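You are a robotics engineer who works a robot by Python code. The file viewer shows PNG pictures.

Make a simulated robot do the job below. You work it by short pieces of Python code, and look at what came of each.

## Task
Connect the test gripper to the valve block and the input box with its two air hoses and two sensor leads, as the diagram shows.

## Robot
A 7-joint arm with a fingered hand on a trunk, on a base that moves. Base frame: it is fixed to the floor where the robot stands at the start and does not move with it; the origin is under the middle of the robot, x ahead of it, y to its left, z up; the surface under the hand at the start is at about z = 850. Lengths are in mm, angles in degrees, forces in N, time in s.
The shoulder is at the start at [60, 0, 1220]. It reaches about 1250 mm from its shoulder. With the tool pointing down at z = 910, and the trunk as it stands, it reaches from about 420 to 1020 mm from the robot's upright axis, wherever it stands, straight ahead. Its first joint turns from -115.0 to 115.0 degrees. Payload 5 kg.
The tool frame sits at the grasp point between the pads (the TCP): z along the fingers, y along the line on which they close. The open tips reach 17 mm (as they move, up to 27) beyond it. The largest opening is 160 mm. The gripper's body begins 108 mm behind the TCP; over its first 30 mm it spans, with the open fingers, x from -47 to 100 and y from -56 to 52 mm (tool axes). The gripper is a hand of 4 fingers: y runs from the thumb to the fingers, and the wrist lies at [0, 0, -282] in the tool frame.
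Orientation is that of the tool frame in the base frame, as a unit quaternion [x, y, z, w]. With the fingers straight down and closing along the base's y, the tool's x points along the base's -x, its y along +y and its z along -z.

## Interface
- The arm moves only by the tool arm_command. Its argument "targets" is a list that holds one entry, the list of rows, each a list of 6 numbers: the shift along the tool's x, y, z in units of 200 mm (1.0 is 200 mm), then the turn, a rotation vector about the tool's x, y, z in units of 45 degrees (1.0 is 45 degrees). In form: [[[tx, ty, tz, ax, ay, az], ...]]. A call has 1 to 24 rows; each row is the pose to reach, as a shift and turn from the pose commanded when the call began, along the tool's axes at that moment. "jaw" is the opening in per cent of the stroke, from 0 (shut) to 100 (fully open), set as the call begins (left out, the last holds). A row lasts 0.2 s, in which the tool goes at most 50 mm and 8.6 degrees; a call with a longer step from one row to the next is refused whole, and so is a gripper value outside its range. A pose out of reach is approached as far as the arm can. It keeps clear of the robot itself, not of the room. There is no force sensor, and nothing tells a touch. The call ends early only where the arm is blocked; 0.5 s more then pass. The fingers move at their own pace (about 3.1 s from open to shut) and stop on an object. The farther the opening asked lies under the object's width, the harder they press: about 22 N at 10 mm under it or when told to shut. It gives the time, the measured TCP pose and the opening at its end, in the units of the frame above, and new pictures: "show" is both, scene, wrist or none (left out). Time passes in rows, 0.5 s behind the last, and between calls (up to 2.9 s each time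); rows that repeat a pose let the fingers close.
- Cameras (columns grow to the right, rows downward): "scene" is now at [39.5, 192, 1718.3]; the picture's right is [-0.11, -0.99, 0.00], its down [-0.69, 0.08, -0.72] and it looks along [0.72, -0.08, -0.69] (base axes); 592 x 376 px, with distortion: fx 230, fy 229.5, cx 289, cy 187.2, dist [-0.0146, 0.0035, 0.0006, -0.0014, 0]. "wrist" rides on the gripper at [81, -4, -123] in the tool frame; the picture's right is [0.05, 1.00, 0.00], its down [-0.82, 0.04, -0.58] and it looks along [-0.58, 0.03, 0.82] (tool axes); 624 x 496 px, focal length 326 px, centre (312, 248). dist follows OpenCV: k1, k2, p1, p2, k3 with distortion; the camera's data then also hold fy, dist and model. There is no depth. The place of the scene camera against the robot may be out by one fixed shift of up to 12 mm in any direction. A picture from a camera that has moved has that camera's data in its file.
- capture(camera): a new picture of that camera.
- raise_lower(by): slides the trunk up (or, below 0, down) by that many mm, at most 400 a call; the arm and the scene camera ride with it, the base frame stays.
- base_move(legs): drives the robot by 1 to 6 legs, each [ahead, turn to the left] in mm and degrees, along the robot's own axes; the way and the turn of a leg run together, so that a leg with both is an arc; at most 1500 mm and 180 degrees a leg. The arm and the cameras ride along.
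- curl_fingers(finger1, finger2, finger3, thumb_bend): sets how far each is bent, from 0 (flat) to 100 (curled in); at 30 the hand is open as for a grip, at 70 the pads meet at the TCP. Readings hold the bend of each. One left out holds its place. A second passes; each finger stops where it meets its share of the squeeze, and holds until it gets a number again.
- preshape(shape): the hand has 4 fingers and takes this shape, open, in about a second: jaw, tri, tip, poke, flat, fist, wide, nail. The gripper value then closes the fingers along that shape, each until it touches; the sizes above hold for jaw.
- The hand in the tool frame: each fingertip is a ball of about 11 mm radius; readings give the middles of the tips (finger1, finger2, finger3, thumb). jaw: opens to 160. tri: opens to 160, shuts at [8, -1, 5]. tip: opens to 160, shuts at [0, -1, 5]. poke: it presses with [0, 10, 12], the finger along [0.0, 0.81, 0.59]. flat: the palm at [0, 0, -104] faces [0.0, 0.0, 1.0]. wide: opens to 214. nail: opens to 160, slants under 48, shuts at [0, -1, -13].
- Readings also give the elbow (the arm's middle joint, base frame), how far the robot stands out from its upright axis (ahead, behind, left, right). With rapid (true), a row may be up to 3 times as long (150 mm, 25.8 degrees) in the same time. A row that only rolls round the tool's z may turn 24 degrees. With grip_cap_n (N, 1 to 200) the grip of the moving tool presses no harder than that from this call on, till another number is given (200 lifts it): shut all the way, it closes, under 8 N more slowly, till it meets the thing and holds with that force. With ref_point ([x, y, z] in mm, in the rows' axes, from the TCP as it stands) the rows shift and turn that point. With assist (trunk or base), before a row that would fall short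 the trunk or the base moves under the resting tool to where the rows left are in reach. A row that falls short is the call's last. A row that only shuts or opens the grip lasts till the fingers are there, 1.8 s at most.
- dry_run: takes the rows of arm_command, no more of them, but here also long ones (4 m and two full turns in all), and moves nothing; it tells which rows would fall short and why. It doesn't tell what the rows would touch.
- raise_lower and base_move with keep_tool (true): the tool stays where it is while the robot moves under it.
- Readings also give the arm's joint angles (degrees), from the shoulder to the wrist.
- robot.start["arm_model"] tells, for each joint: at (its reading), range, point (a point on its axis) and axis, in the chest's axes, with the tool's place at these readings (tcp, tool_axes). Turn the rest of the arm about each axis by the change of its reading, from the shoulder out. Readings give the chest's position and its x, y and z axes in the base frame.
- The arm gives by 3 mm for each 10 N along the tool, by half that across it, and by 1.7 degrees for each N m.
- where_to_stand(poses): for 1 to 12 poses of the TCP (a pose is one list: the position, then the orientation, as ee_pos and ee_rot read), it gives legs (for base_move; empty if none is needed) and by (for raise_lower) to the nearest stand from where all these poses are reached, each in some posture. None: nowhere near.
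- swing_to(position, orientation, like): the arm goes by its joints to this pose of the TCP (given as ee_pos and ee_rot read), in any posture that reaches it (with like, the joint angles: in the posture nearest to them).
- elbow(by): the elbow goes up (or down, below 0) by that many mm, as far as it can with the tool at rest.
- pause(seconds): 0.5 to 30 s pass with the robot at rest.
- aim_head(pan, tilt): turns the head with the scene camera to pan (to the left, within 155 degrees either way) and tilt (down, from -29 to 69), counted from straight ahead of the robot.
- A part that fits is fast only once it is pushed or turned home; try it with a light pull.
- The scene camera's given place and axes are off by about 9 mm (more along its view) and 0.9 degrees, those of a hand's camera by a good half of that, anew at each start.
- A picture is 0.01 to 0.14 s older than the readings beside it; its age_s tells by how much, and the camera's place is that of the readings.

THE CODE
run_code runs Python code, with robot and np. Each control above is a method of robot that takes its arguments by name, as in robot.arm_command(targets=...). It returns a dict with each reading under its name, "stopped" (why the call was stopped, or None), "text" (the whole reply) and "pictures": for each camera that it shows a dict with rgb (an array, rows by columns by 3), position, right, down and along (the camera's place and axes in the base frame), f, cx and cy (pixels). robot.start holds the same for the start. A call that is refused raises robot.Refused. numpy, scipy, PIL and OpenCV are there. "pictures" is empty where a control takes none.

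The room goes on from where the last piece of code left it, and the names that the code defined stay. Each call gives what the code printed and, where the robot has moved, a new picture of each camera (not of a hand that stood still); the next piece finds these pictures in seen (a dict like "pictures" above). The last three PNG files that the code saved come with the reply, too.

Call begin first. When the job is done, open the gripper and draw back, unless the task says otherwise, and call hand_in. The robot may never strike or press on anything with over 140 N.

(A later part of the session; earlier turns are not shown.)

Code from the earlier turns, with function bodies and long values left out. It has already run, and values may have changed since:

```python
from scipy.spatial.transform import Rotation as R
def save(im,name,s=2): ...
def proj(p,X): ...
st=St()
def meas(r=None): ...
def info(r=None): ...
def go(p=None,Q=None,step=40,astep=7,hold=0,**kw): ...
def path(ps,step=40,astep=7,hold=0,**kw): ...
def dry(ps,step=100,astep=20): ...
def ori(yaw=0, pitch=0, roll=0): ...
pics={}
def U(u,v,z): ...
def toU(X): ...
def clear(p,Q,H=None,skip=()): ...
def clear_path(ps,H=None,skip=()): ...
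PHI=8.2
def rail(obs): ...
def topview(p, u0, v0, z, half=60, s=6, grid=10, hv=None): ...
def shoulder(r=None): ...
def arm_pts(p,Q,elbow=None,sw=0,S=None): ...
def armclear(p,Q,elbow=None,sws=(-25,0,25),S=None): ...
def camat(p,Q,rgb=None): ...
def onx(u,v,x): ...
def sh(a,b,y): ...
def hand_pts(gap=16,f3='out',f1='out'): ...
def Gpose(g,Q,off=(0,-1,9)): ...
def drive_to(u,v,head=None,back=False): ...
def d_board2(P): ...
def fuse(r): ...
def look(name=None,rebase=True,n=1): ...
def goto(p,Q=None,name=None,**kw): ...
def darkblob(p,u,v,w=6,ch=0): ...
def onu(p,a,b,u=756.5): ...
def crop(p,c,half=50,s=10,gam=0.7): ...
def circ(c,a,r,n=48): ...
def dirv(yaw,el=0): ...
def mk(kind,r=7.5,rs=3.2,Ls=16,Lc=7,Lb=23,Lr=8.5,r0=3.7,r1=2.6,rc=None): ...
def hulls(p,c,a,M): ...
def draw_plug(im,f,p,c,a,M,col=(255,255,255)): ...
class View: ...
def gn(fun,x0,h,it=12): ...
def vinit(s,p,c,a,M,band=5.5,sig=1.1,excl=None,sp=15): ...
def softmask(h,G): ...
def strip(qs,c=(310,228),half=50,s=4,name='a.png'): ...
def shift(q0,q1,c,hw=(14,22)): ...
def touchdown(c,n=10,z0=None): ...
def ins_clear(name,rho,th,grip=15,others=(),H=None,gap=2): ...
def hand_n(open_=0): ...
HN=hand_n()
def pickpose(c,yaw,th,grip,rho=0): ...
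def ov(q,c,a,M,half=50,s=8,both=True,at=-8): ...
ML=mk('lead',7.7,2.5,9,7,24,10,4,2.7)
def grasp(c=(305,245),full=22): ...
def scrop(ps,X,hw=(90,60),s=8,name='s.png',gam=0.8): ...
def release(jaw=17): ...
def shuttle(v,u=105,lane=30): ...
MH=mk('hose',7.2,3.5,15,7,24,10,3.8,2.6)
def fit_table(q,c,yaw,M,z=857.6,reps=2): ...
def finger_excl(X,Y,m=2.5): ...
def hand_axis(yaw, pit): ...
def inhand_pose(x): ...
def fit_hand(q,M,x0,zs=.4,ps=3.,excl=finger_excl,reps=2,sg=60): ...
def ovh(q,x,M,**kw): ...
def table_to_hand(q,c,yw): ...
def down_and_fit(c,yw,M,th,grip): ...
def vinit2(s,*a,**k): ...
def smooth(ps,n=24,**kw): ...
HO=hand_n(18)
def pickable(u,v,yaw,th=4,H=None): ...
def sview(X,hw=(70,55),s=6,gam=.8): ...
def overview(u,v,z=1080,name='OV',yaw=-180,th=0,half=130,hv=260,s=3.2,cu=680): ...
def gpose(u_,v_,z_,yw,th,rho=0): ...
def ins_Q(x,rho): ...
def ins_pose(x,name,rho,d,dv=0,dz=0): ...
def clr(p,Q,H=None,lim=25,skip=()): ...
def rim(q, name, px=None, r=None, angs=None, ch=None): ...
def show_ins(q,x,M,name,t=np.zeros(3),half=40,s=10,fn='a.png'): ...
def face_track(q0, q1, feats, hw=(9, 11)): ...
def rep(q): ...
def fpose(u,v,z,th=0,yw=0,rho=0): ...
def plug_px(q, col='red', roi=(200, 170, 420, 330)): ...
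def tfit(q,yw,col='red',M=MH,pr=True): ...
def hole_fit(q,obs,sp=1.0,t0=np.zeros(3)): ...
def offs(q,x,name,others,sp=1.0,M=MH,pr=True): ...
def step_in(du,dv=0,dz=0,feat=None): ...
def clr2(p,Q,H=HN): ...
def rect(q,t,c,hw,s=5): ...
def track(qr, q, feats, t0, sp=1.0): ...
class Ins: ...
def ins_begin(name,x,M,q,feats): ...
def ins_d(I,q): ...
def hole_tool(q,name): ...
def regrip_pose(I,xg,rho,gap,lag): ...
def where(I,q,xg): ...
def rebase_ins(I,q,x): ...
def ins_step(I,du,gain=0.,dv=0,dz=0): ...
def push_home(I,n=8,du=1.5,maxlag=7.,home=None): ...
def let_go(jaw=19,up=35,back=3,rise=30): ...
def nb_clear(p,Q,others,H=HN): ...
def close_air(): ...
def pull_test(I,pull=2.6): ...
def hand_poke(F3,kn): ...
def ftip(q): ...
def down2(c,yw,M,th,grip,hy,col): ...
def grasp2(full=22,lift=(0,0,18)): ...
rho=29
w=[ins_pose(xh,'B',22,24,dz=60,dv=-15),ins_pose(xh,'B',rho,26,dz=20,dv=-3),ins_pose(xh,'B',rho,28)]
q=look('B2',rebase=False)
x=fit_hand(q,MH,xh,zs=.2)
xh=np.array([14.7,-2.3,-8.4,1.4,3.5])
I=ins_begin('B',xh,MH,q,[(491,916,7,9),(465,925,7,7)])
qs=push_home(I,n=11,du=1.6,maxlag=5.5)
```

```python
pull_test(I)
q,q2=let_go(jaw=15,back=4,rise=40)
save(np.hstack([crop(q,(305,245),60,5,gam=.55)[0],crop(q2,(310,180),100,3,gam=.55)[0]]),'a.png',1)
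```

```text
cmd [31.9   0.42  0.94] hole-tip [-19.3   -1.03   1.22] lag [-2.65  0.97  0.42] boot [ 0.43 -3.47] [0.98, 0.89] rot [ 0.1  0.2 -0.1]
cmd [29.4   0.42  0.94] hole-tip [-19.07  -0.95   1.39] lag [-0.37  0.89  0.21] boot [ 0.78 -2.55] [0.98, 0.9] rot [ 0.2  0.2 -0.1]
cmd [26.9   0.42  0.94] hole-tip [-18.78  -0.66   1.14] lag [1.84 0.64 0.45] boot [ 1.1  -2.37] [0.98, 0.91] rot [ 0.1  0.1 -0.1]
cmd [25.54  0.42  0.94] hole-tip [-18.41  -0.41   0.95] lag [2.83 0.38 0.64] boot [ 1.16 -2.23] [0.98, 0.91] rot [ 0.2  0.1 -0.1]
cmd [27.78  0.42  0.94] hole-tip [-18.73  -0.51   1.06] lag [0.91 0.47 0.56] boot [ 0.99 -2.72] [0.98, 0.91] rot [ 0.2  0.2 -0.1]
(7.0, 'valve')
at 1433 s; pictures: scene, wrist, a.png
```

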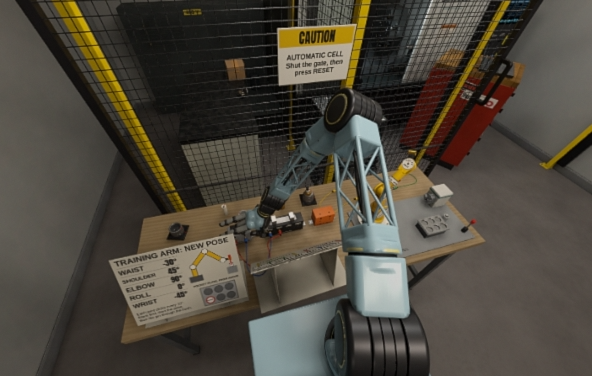

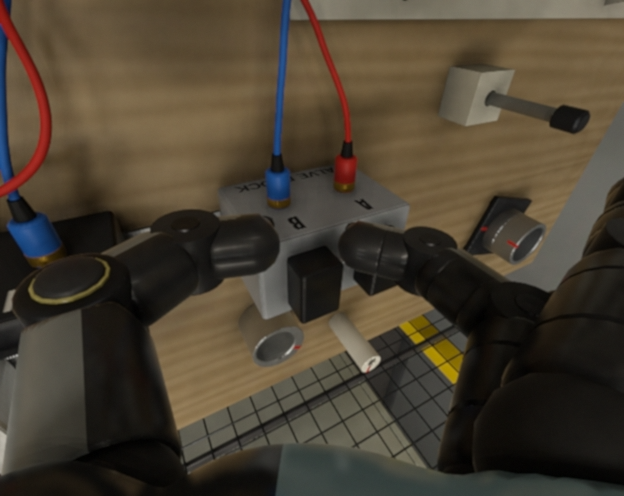

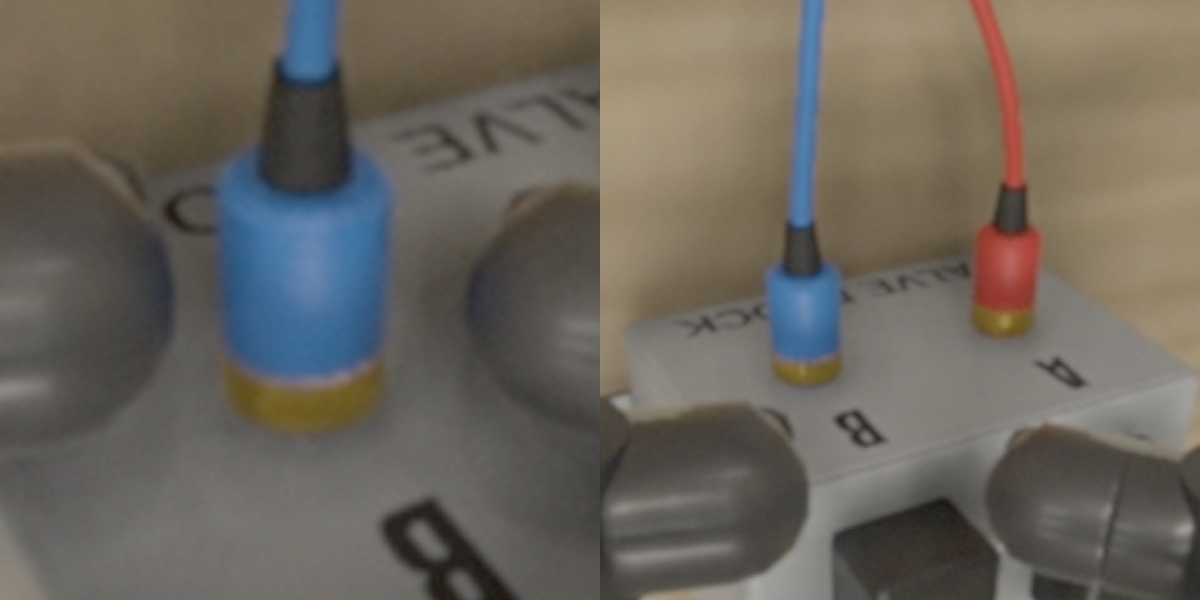

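```python
go(U(760,440,1080),ori(PHI));robot.preshape(shape='wide')
for tgt in[(U(820,200,1100),ori(PHI,-12)),(U(830,0,1110),ori(PHI,-12))]:
    print(clear(*tgt),armclear(*tgt))
go(U(820,200,1100),ori(PHI,-12));info();print(armclear(*meas(),np.array(st.r['elbow'])))
print(ML)
```

```text
(122.3, 'grip') [(254, 'board'), (264, 'board'), (259, 'board')]
(116.4, 'tarm') [(223, 'tarm'), (223, 'tarm'), (213, 'tarm')]
t 1438.4 pos [782.4, 315.3, 1099.6] rot [-0.072, 0.992, -0.005, -0.105] w 213.6 stopped None 
  J [7.7, 49.3, 4.1, 94.1, -4.9, 48.9, -91.4] elbow [530.3, 287.0, 1716.5] base [66.9, 272.0, 7.8] chest z 1423.5
[(264, 'board')]
{'tip': 9, 'r': 7.7, 'Lb': 24, 'segs': [([(0, 2.5), (6.8, 2.5), (8, 2.0), (8.7, 1.2), (9, 0.3)], 0), ([(-7, 7.7), (-0.5, 7.7), (0, 7.2)], 1), ([(-24, 6.1), (-23.5, 7.1000000000000005), (-22.4, 7.7), (-7, 7.7)], 2), ([(-34, 2.7), (-24, 4)], 3), ([(-41, 2), (-34, 2)], 4)]}
at 1438 s; pictures: scene, wrist
```

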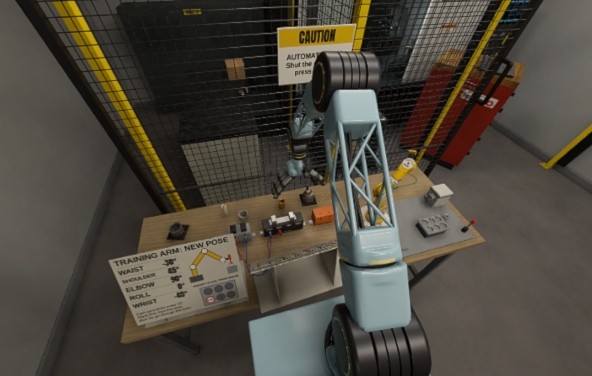

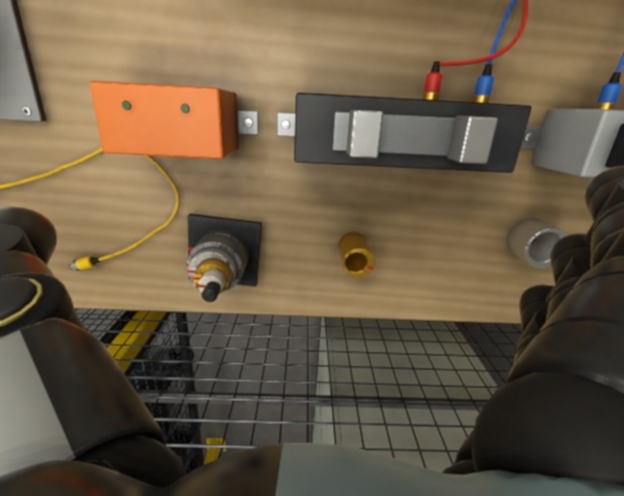

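```python
go(U(850,0,1110),ori(PHI,-12));print(armclear(*meas(),np.array(st.r['elbow'])));q=look('Y0');info()
save(topview(q,850,-40,853,190,2.6,grid=50,hv=300),'ov.png',1)
```

```text
[(231, 'tarm')]
t 1440.6 pos [840.2, 120.9, 1106.7] rot [-0.071, 0.992, -0.006, -0.104] w 213.6 stopped None 
  J [20.7, 54.5, 2.3, 80.6, -6.8, 56.5, -105.2] elbow [550.8, 187.5, 1677.0] base [66.9, 272.0, 7.8] chest z 1423.7
at 1441 s; pictures: scene, wrist, ov.png
```

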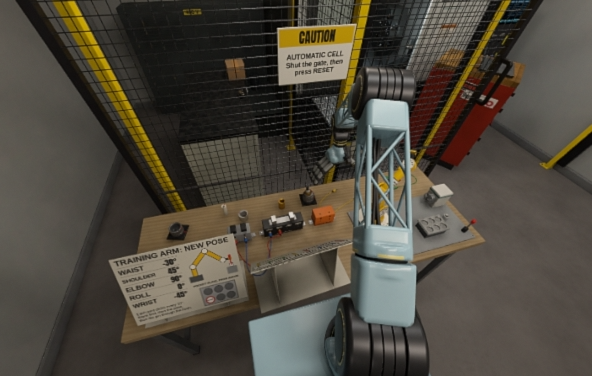

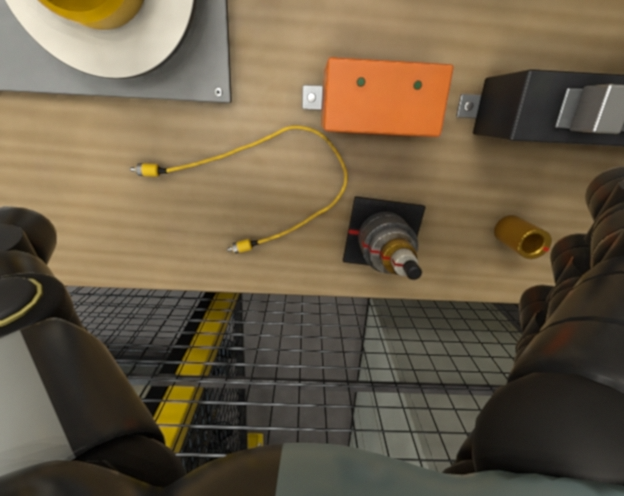

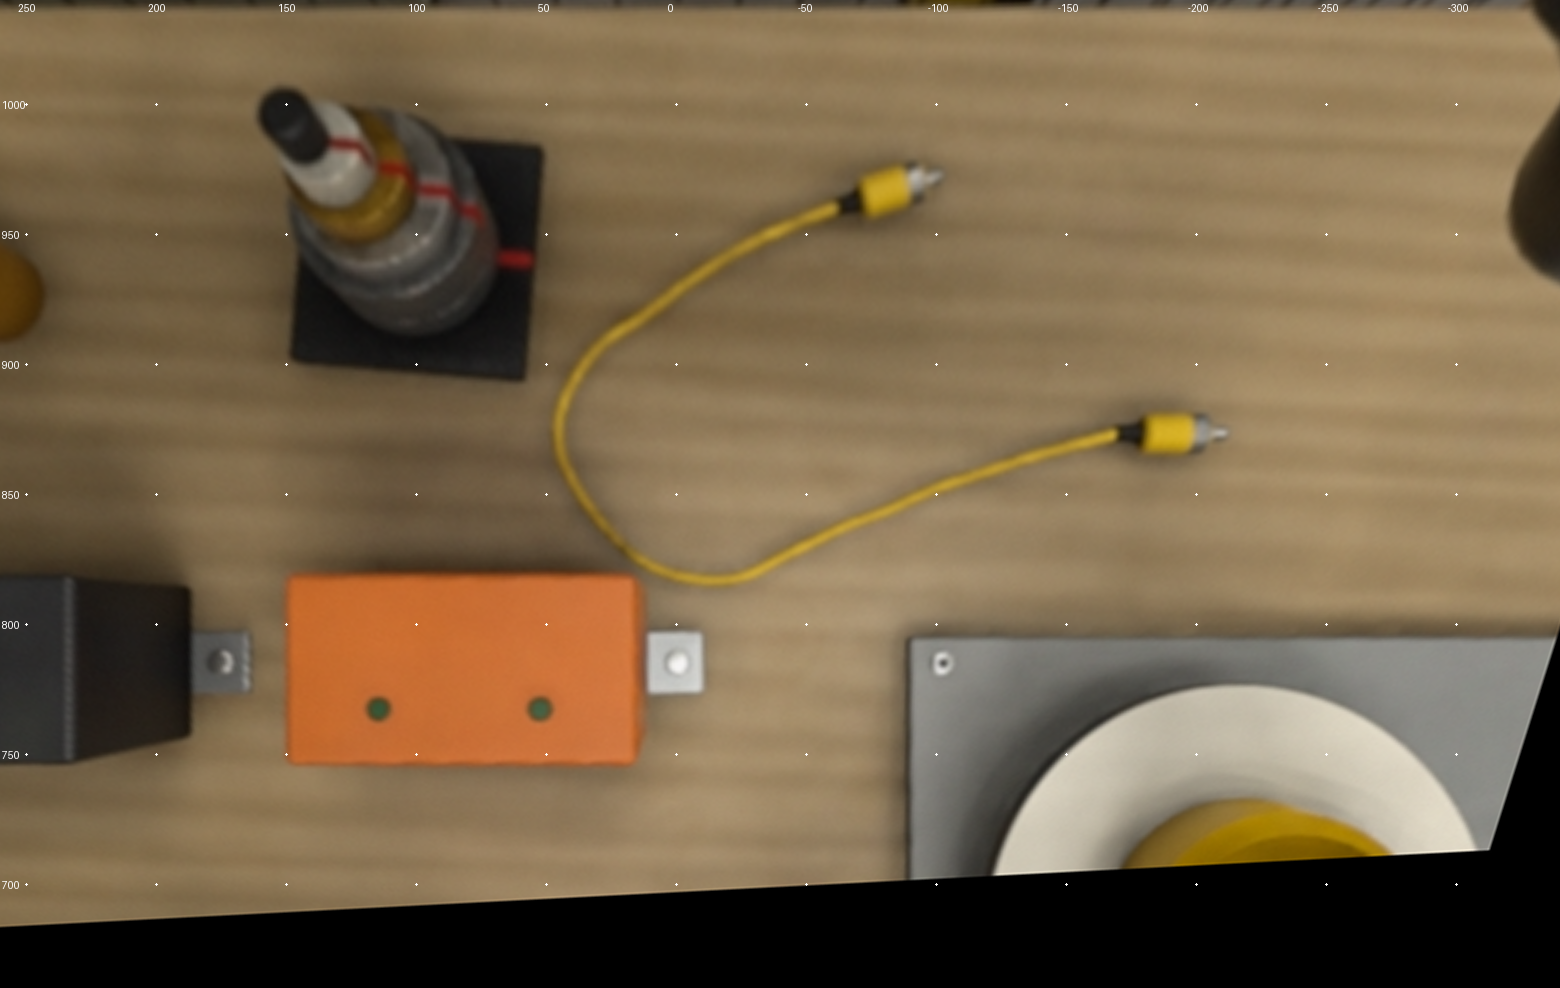

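```python
r=path([(U(820,120,1300),ori(PHI)),(U(620,245,1520),ori(PHI,10))]);info()
r=shuttle(-715);r=robot.aim_head(pan=10,tilt=50);info()
```

```text
t 1444.5 pos [579.5, 331.5, 1521.9] rot [-0.069, 0.994, 0.004, 0.085] w 213.6 stopped None 
  J [12.2, -9.5, 9.1, 120.2, 2.2, 59.5, -94.1] elbow [85.4, 295.3, 1924.6] base [66.9, 272.0, 7.8] chest z 1423.1
[  21.98 -707.77    0.  ] 8.7 None
[ 108.44 -709.32    0.  ] 7.9 None
t 1459.9 pos [722.2, -625.6, 1522.0] rot [-0.074, 0.994, 0.004, 0.084] w 213.6 stopped None 
  J [12.1, -9.4, 9.0, 120.1, 2.2, 59.5, -94.6] elbow [230.9, -668.2, 1922.8] base [208.5, -686.6, 7.9] chest z 1423.6
at 1461 s; pictures: scene, wrist
```

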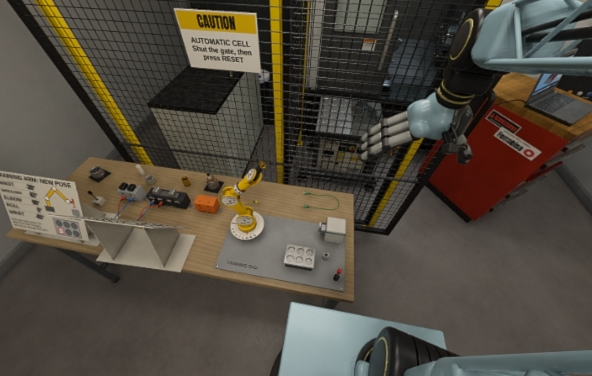

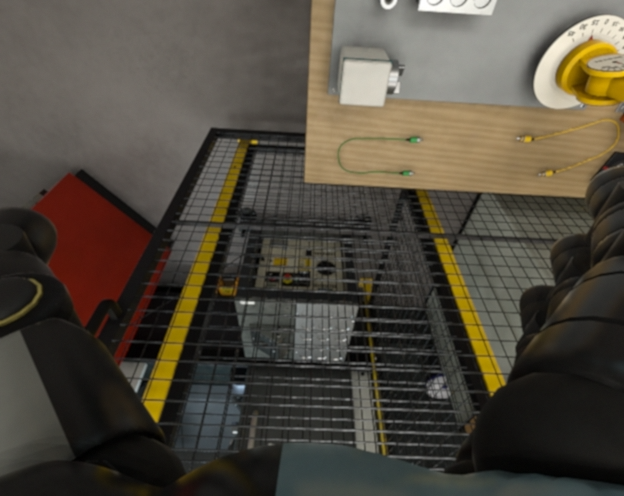

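```python
ZL=857.9
cg=U(891,-455,ZL);p,Q=pickpose(cg,92,4,16.5)
print(clr(p,Q,HO,lim=60),armclear(p,Q))
ps_=[(U(800,-600,1450),ori(PHI+20,10)),(U(890,-520,1250),ori(PHI+70,4)),(p+[0,0,200],Q)]
print(clear_path(ps_,HO),[armclear(*a) for a in ps_],dry(ps_+[(p,Q)]))
robot.preshape(shape='nail');go(jaw=18,hold=2,grip_cap_n=200)
path(ps_);info();print(armclear(*meas(),np.array(st.r['elbow'])))
go(p+[0,0,80],Q,step=25);q=look('G0');print(armclear(*meas(),np.array(st.r['elbow'])),q['tips'])
save(topview(q,900,-460,ZL,130,3.5,grid=20,hv=110),'ov.png',1)
```

```text
{'table': 0.2, 'spindle': 21.5} [(98, 'tarm'), (147, 'tarm'), (148, 'spindle')]
(92.2, 'spindle') [[(441, 'fence'), (441, 'fence'), (441, 'fence')], [(287, 'tarm'), (289, 'tarm'), (289, 'tarm')], [(147, 'tarm'), (166, 'tarm'), (168, 'tarm')]] every row is in reach
fingertips at the last pose, as now bent (base frame): [[836.0, -390.0, 859.0], [831.0, -361.0, 861.0], [827.0, -331.0, 862.0], [1066.0, -319.0, 865.0]]
t 1470.0 pos [948.3, -340.2, 1051.5] rot [0.766, -0.642, -0.027, -0.023] w 29.4 stopped None 
  J [-1.4, 58.4, 23.7, 86.8, -26.2, 39.1, -147.2] elbow [706.9, -585.3, 1651.6] base [208.1, -686.6, 7.9] chest z 1424.9
[(169, 'tarm')]
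[(167, 'tarm')] [[ 30.2 123.3 -14. ]
 [ -0.2  24.6 -11.9]
 [-29.8 125.2 -14.5]
 [  0.2 -27.  -13.6]]
at 1472 s; pictures: scene, wrist, ov.png
```

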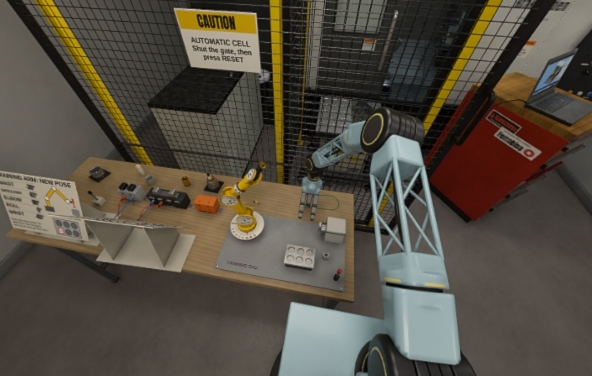

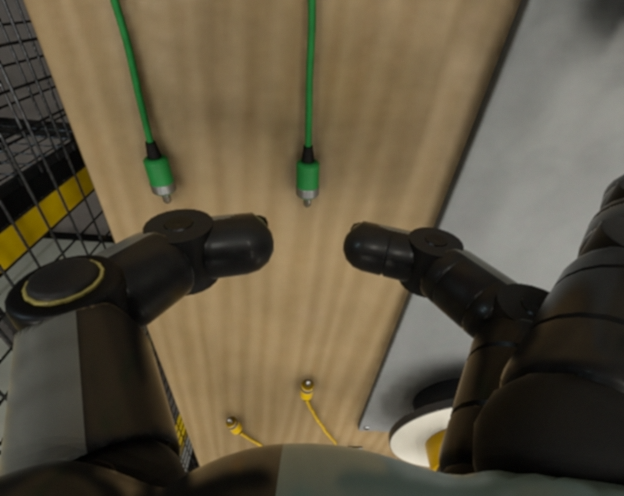

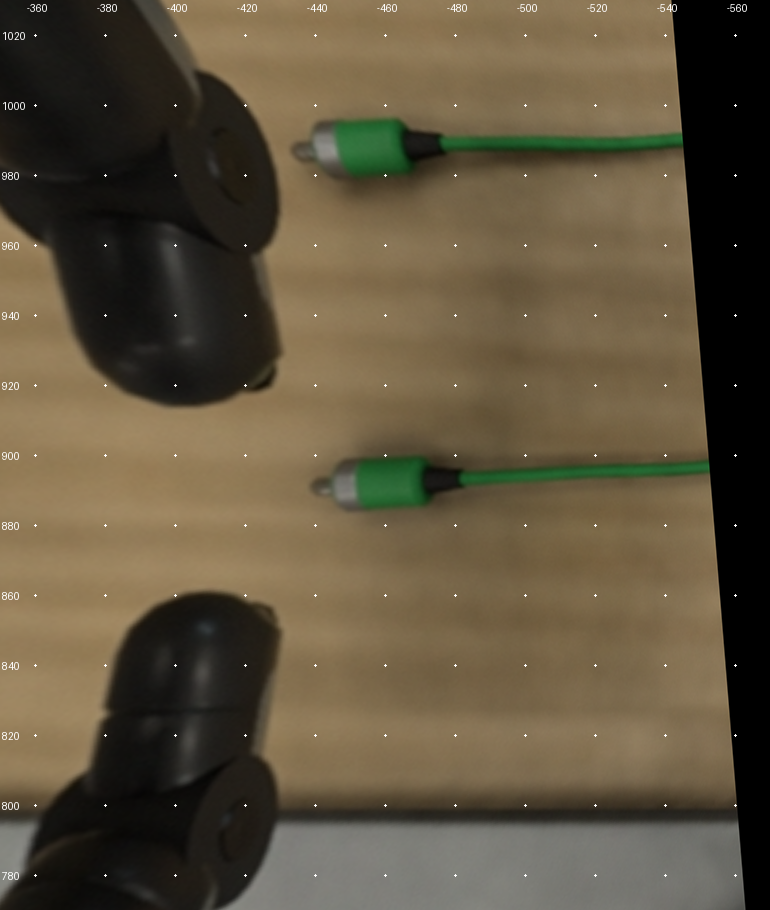

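```python
fit_table.__defaults__=(858.1,2)
c,yw=fit_table(q,U(891.5,-448,858.1),93,ML);print(toU(c),yw)
x,q=down2(c,yw,ML,4,16.8,yw,'green');print(q['tips'])
save(ovh(q,x,ML,half=50,s=7),'a.png',1)
```

```text
[ 891.26 -448.4   858.1 ] 93.29976104156005
corr [-0.65 -0.01 -2.03] [ 891.38 -448.24  858.1 ] 93.12502671094119
   852.4 854.3 [0.13 1.2 ] [ -0.2  24.6 -11.9   0.2 -27.  -13.6]
   851.4 854.3 [0.17 0.77] [ -0.2  24.6 -11.9   0.2 -27.  -13.6]
before closing [17.21 -1.76 -3.78 -0.43  3.72] [ 891.24 -466.41  854.33] [ 890.59 -465.42  851.4 ]
[[ 30.1 126.1 -15.4]
 [ -0.2  24.6 -11.9]
 [-29.8 125.2 -14.5]
 [  0.2 -27.  -13.6]]
at 1479 s; pictures: scene, wrist, a.png
```

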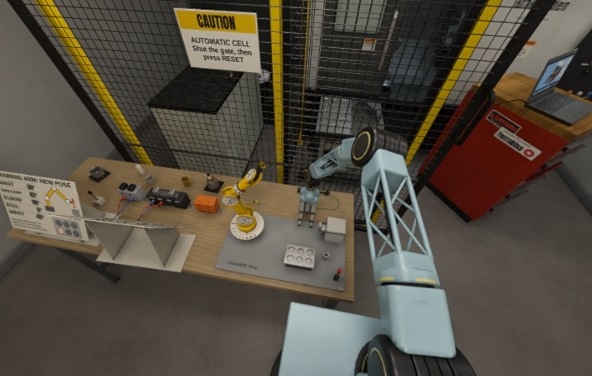

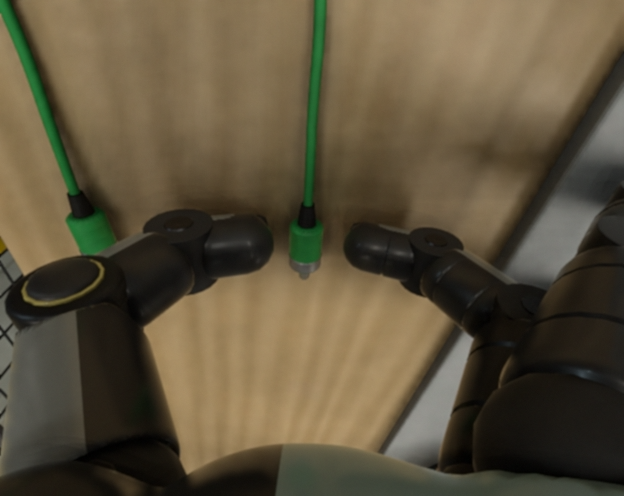

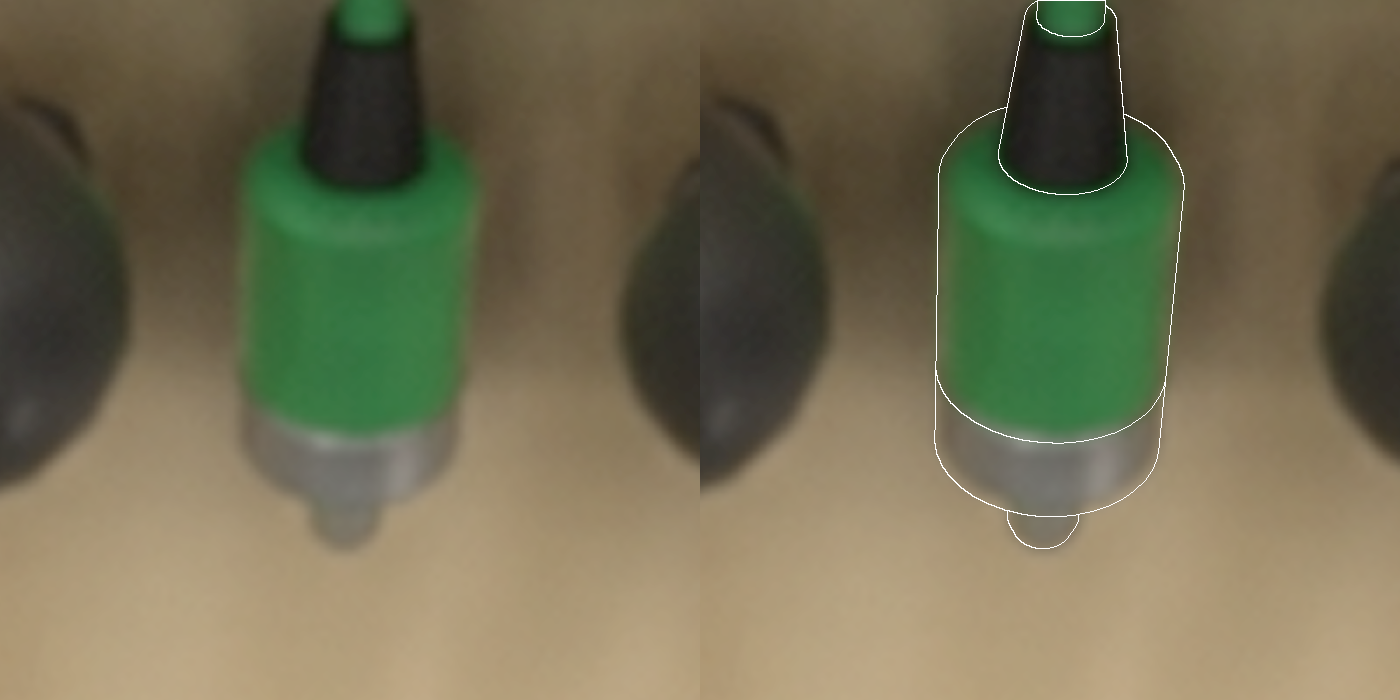

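```python
c,yw=fit_table(q,U(891.4,-448.3,858.1),93,ML,reps=1)
p,Q=pickpose(c,yw,2.5,16.8,4)
go(p+[0,0,7],Q,step=3,astep=2);q=look(rebase=False);c,yw=fit_table(q,c,yw,ML,reps=1)
p2,Q2=pickpose(c,yw,2.5,16.8,4);d=p2+[0,0,3.5]-q['ee'][0];print(toU(d));go(st.p+d,Q2*q['ee'][1].inv()*st.R)
q=touchdown(proj(q,c-dirv(yw)*8)[0],9)
c,yw=fit_table(q,c,yw,ML,reps=1);x=table_to_hand(q,c,yw);print('before closing',x,toU(q['ee'][0]),toU(st.p),q['tips'])
save(ovh(q,x,ML,half=50,s=7),'a.png',1)
```

```text
[-0.49 -0.13 -2.83]
   852.7 852.3 [0.33 1.53] [ -0.2  24.6 -11.9   0.2 -27.  -13.6]
   851.7 852.3 [ 0. -0.] [ -0.2  24.6 -11.9   0.2 -27.  -13.6]
   850.7 850.6 [0.66 2.42] [ -0.2  24.6 -11.9   0.2 -27.  -13.6]
   849.7 850.6 [-0.01  0.01] [ -0.2  24.6 -11.9   0.2 -27.  -13.6]
   848.7 850.7 [0.95 0.07] [ -0.2  24.6 -11.9   0.2 -27.  -13.6]
before closing [16.88 -1.54 -7.58 -0.11  2.73] [ 890.45 -465.03  850.65] [ 890.4  -465.99  848.7 ] [[ 30.1 123.3 -13.6]
 [ -0.2  24.6 -11.9]
 [-29.8 125.2 -14.5]
 [  0.2 -27.  -13.6]]
at 1487 s; pictures: scene, wrist, a.png
```

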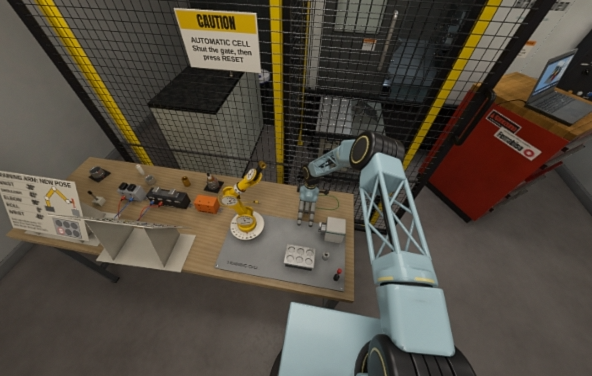

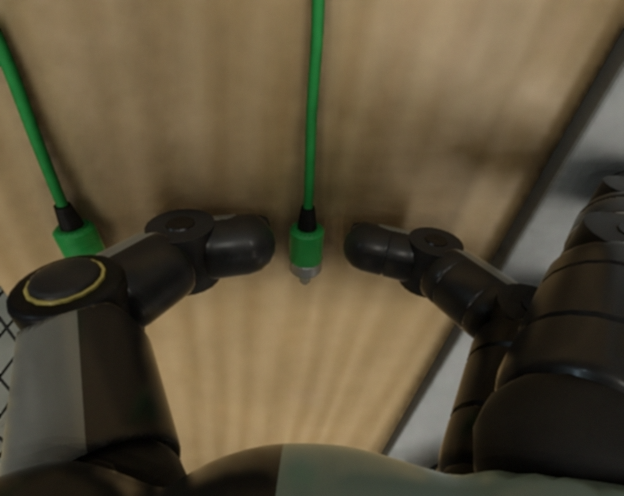

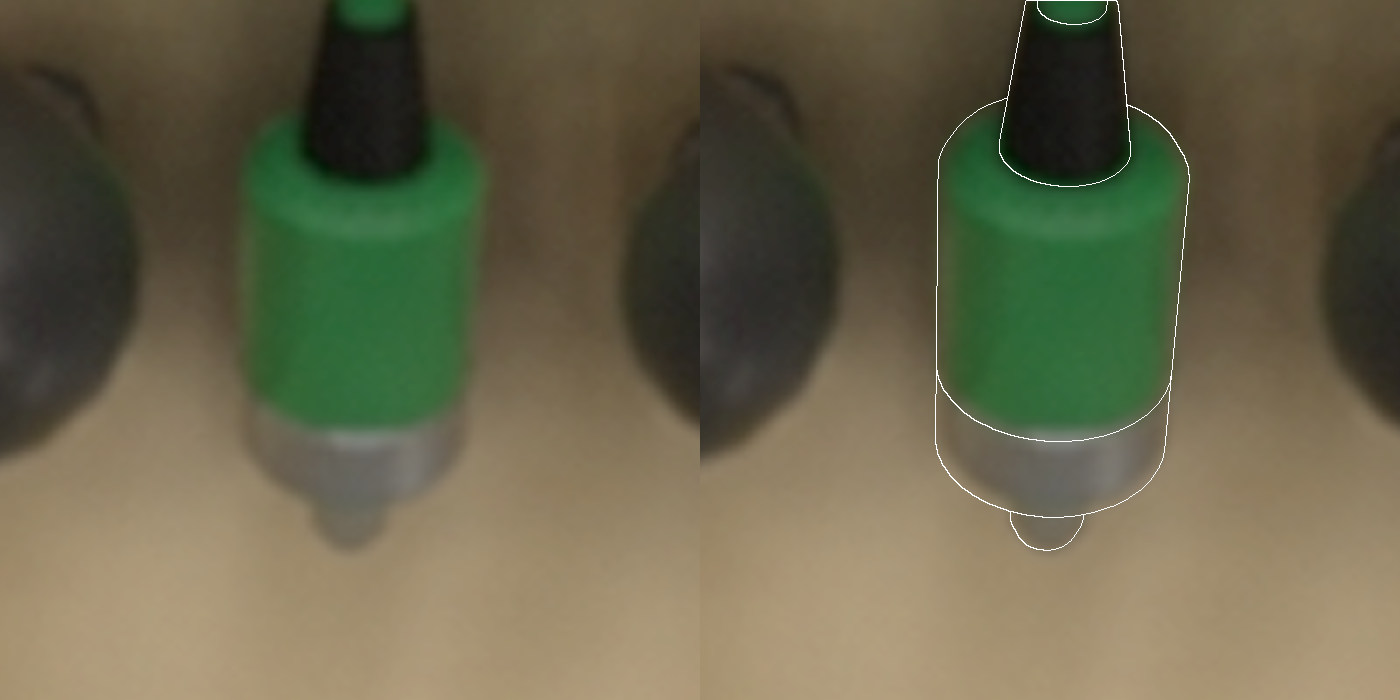

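```python
ML0=ML;ML=dict(ML);ML['r']=7.3;ML['segs']=[([(0,2.5),(6.8,2.5),(8,2.0),(8.7,1.2),(9,0.3)],0),([(-7,7.3),(-0.5,7.3),(0,6.8)],1),([(-24,5.7),(-23.5,6.7),(-22.4,7.3),(-7,7.3)],2),([(-34,2.7),(-24,3.9)],3),([(-41,2),(-34,2)],4)]
fit_table.__defaults__=(857.7,2)
Qn=R.from_rotvec(dirv(yw)*np.radians(-1))*st.R
go(st.p+[0,0,-1],Qn);q1=look(rebase=False);print(shift(q,q1,(305,250)),toU(q1['ee'][0]))
go(st.p+[0,0,-1]);q2=look(rebase=False);print(shift(q1,q2,(305,250)),toU(q2['ee'][0]),q2['tips'].ravel());q=q2
c,yw=fit_table(q,c,yw,ML,reps=2);x=table_to_hand(q,c,yw);print('before closing',x,toU(st.p))
save(ovh(q,x,ML,half=50,s=7),'a.png',1)
```

```text
[-0.12 -0.32] [ 891.49 -465.08  850.71]
[0.31 0.7 ] [ 890.9  -465.76  849.41] [ 31.  124.9 -14.9  -0.2  24.6 -11.9 -29.8 125.2 -14.5   0.2 -27.  -13.6]
before closing [16.58 -1.39 -8.38  0.17  2.3 ] [ 890.4  -465.99  846.7 ]
at 1489 s; pictures: scene, wrist, a.png
```

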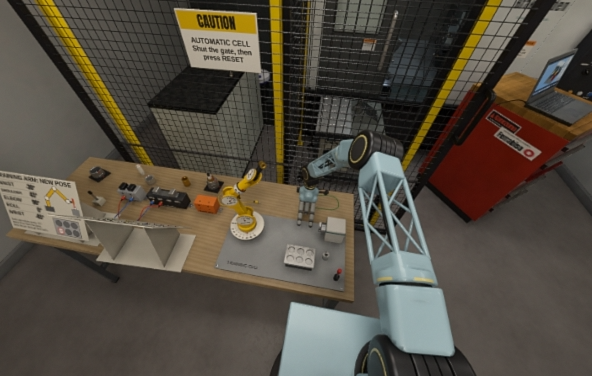

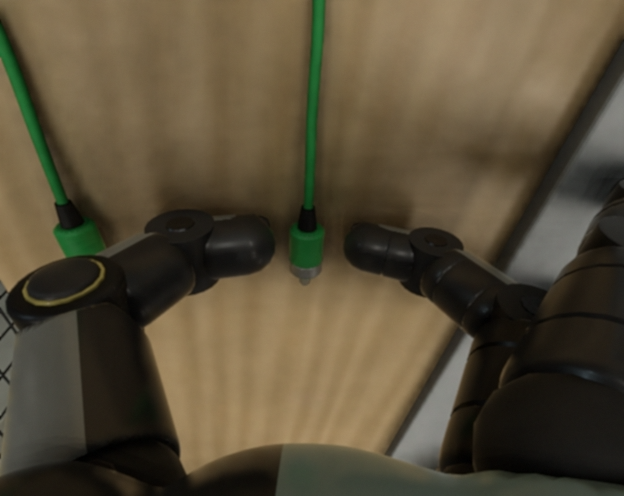

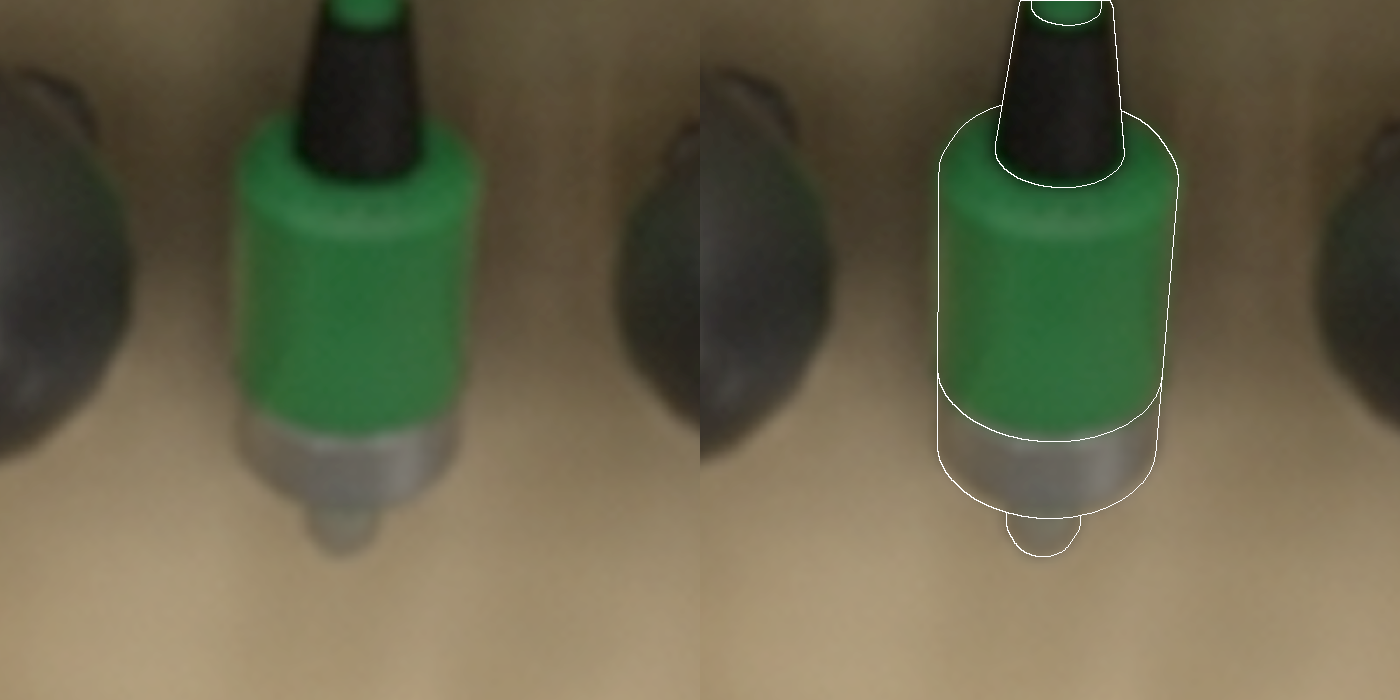

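```python
go(st.p+[0,0,-0.5]);qs=grasp2(lift=(0,0,20));pics['gHeld']=qs[-1]
for q in qs[1:]: print(fit_hand(q,ML,[16.4,-1.7,-8.2,0,2.4],zs=.3))
```

```text
8.9 [[30.0, 119.5, -8.6], [0.3, 12.8, -12.4], [-30.2, 114.4, -6.9], [-0.3, -19.7, -14.1]]
7.5 [[30.0, 118.3, -10.6], [0.3, 12.8, -12.4], [-30.3, 114.7, -8.2], [-0.5, -18.6, -13.5]]
7.5 [[29.9, 115.5, -8.0], [0.3, 12.8, -12.4], [-30.4, 115.0, -8.3], [-0.5, -18.6, -13.5]]
[3.0, 73.0, 0.0, 58.0] [[29.9, 122.3, -14.1], [0.3, 12.8, -12.4], [-30.7, 125.6, -15.0], [-0.5, -18.6, -13.5]]
[16.24 -2.66 -8.11 -0.21  3.55]
[16.14 -2.78 -8.08  0.22  3.62]
[16.11 -2.77 -8.09  0.06  3.54]
at 1505 s; pictures: scene, wrist, a.png
```

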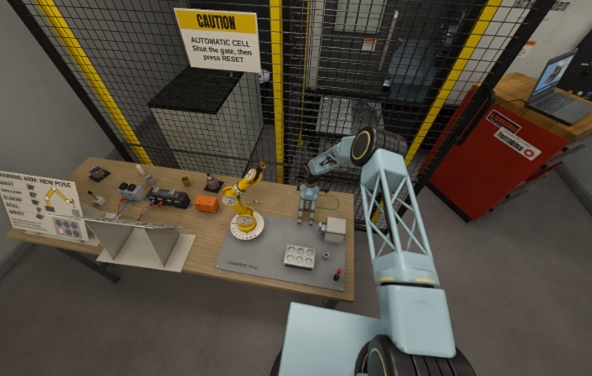

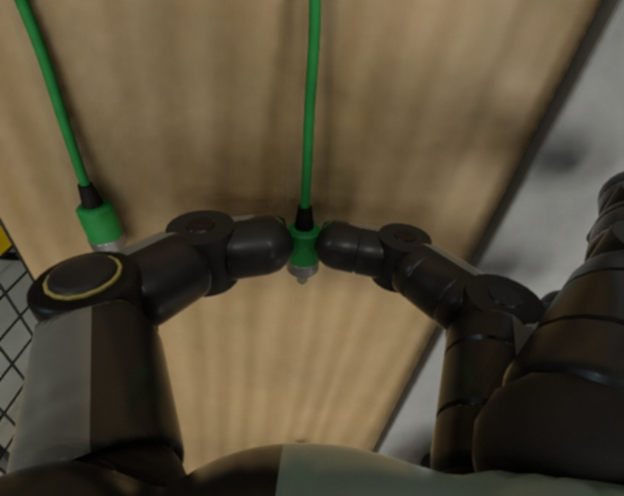

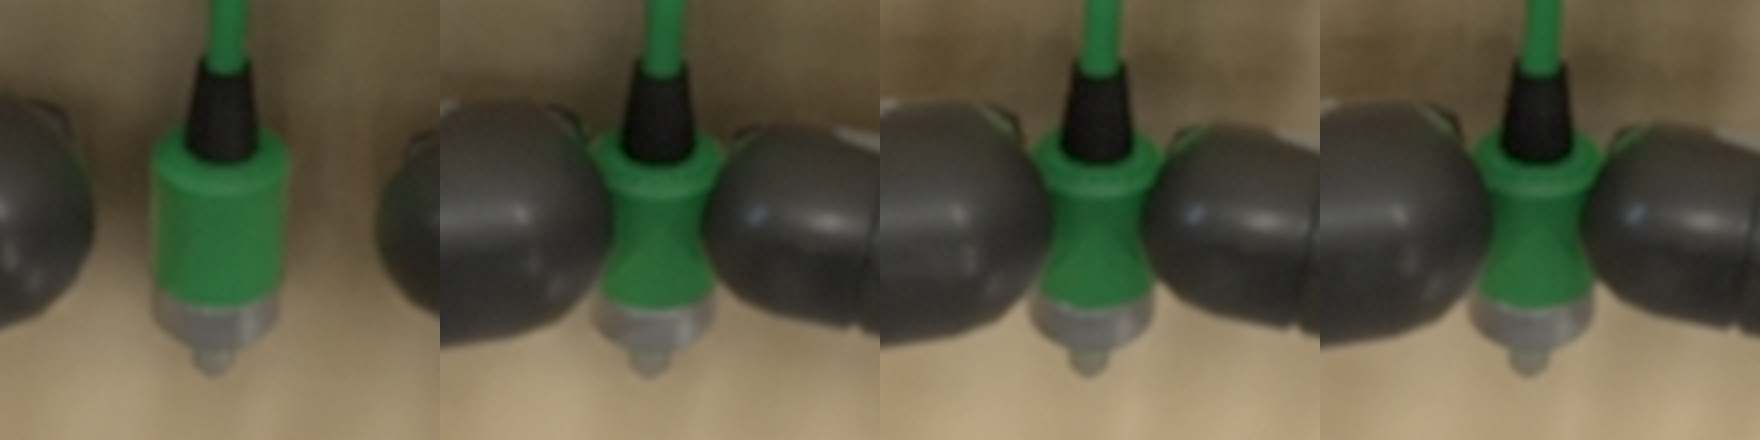

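```python
xh=np.array([16.3,-2.7,-8.1,0,2.6])
wps=[gpose(895,-515,935,90,14),gpose(915,-585,1020,55,32),gpose(955,-590,1115,15,52),gpose(975,-520,1220,0,68),gpose(965,-490,1345,0,78)]
tr=[gpose(860,-600,1560,0,76),gpose(700,-700,1760,0,68)]
print([clear_path(wps[:i+1],HN,skip=['table']) for i in range(len(wps))]);print(dry(wps+tr))
smooth(wps[:2],n=18);smooth(wps[2:4],n=22);ims=[sview(U(950,-520,1000),(60,60),6)];smooth(wps[4:],n=14);robot.pause(seconds=2)
ims.append(sview(U(950,-520,1000),(60,60),6));q=look(rebase=False);print(shift(pics['gHeld'],q,(304,220),(7,7)));info()
save(np.hstack(ims),'s.png',1)
```

```text
[(-18.9, 'spindle'), (-18.9, 'spindle'), (-18.9, 'spindle'), (-18.9, 'spindle'), (-18.9, 'spindle')]
every row is in reach
fingertips at the last pose, as now bent (base frame): [[759.0, -475.0, 1734.0], [788.0, -582.0, 1761.0], [781.0, -470.0, 1790.0], [790.0, -614.0, 1761.0]]
[-0.76  4.23]
t 1520.8 pos [1034.6, -346.9, 1342.8] rot [-0.055, 0.776, 0.043, 0.626] w 135.5 stopped None 
  J [8.8, 44.1, 39.2, 117.5, 27.0, -65.1, -125.5] elbow [641.7, -653.1, 1759.0] base [208.2, -686.6, 7.9] chest z 1425.1
at 1521 s; pictures: scene, wrist, s.png
```

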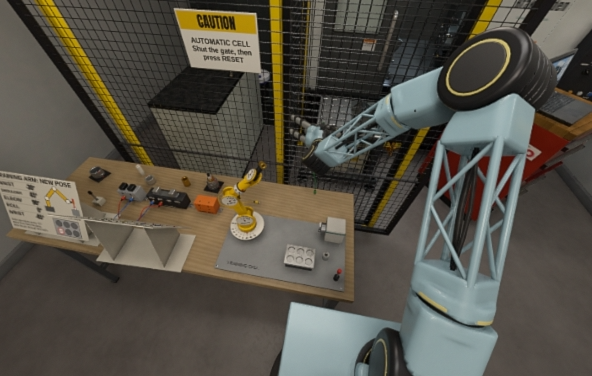

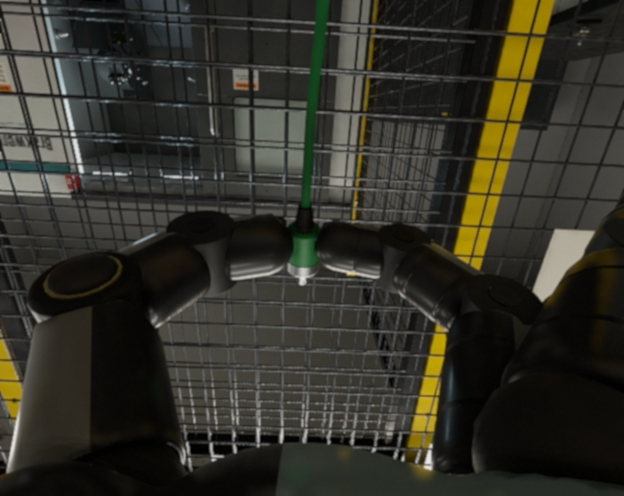

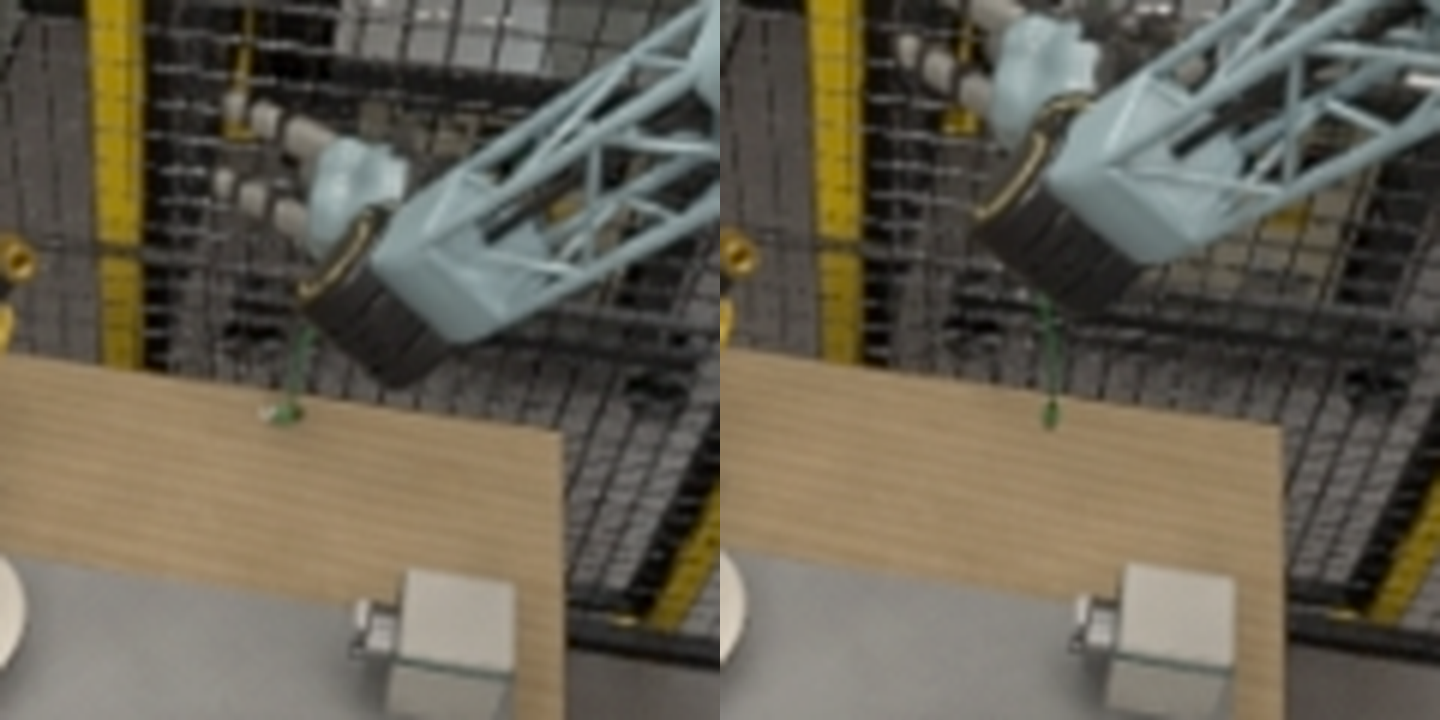

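```python
import inspect
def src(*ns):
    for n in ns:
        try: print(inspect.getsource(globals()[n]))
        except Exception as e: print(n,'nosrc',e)
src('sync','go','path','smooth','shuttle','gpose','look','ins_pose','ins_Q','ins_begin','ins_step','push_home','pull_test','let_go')
```

```text
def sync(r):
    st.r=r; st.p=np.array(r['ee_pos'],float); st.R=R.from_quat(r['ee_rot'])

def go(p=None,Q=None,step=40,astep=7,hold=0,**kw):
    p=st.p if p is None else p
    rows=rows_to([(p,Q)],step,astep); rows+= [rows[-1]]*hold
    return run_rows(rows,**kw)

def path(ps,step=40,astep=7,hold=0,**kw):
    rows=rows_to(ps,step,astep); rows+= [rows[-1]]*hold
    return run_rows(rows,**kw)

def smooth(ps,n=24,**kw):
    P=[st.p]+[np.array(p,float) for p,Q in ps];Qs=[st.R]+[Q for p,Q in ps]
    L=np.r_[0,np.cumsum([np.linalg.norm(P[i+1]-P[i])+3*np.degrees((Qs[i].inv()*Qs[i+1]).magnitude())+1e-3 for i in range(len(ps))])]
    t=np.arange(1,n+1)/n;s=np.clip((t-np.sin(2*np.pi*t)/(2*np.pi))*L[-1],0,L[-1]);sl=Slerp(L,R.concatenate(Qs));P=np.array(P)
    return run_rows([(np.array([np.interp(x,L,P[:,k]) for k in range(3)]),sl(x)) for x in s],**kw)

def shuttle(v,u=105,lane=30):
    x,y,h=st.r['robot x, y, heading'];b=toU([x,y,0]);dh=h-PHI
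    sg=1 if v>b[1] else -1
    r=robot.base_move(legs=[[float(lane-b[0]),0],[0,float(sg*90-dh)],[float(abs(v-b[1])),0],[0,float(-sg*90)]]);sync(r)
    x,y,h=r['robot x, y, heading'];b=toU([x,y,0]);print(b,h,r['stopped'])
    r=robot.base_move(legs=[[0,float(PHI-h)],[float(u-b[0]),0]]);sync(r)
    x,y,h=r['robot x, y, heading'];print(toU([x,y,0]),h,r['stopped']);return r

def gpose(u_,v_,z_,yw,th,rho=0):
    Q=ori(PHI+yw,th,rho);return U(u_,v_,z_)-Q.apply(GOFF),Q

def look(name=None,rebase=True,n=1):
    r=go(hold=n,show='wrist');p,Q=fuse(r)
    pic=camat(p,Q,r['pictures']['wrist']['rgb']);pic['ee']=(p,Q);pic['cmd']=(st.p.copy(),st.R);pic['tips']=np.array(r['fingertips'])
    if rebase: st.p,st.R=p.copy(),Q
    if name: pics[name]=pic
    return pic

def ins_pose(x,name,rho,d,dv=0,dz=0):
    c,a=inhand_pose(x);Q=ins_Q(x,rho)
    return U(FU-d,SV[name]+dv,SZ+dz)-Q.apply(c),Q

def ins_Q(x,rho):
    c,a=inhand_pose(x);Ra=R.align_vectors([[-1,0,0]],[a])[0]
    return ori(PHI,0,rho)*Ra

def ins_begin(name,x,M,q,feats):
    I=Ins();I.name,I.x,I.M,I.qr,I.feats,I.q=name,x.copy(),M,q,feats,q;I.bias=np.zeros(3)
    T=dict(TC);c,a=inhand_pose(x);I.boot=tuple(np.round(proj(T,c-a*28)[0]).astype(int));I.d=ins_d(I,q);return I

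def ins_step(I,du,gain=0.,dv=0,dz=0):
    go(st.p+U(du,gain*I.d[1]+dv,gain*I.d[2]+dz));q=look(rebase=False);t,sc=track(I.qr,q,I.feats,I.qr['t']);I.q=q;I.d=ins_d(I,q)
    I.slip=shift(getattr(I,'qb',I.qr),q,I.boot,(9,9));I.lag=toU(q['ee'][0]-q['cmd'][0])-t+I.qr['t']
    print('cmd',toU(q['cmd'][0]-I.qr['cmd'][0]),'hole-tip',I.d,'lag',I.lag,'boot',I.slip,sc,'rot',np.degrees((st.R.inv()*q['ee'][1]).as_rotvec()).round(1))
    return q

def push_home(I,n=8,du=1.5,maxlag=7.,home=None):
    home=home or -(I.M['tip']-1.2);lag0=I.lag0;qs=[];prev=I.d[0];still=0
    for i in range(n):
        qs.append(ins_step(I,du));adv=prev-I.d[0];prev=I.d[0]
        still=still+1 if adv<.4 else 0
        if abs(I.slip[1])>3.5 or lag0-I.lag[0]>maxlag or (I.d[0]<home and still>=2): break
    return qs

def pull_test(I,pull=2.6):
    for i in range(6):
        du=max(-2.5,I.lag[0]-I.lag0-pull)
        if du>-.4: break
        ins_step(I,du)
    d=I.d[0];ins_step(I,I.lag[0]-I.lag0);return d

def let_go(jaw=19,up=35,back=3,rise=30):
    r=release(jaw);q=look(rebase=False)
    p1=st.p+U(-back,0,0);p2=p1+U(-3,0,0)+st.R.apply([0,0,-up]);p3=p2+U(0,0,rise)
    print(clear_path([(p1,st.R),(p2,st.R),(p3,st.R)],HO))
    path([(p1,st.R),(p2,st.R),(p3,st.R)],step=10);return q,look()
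at 1521 s; pictures: none, as the robot has not moved
```

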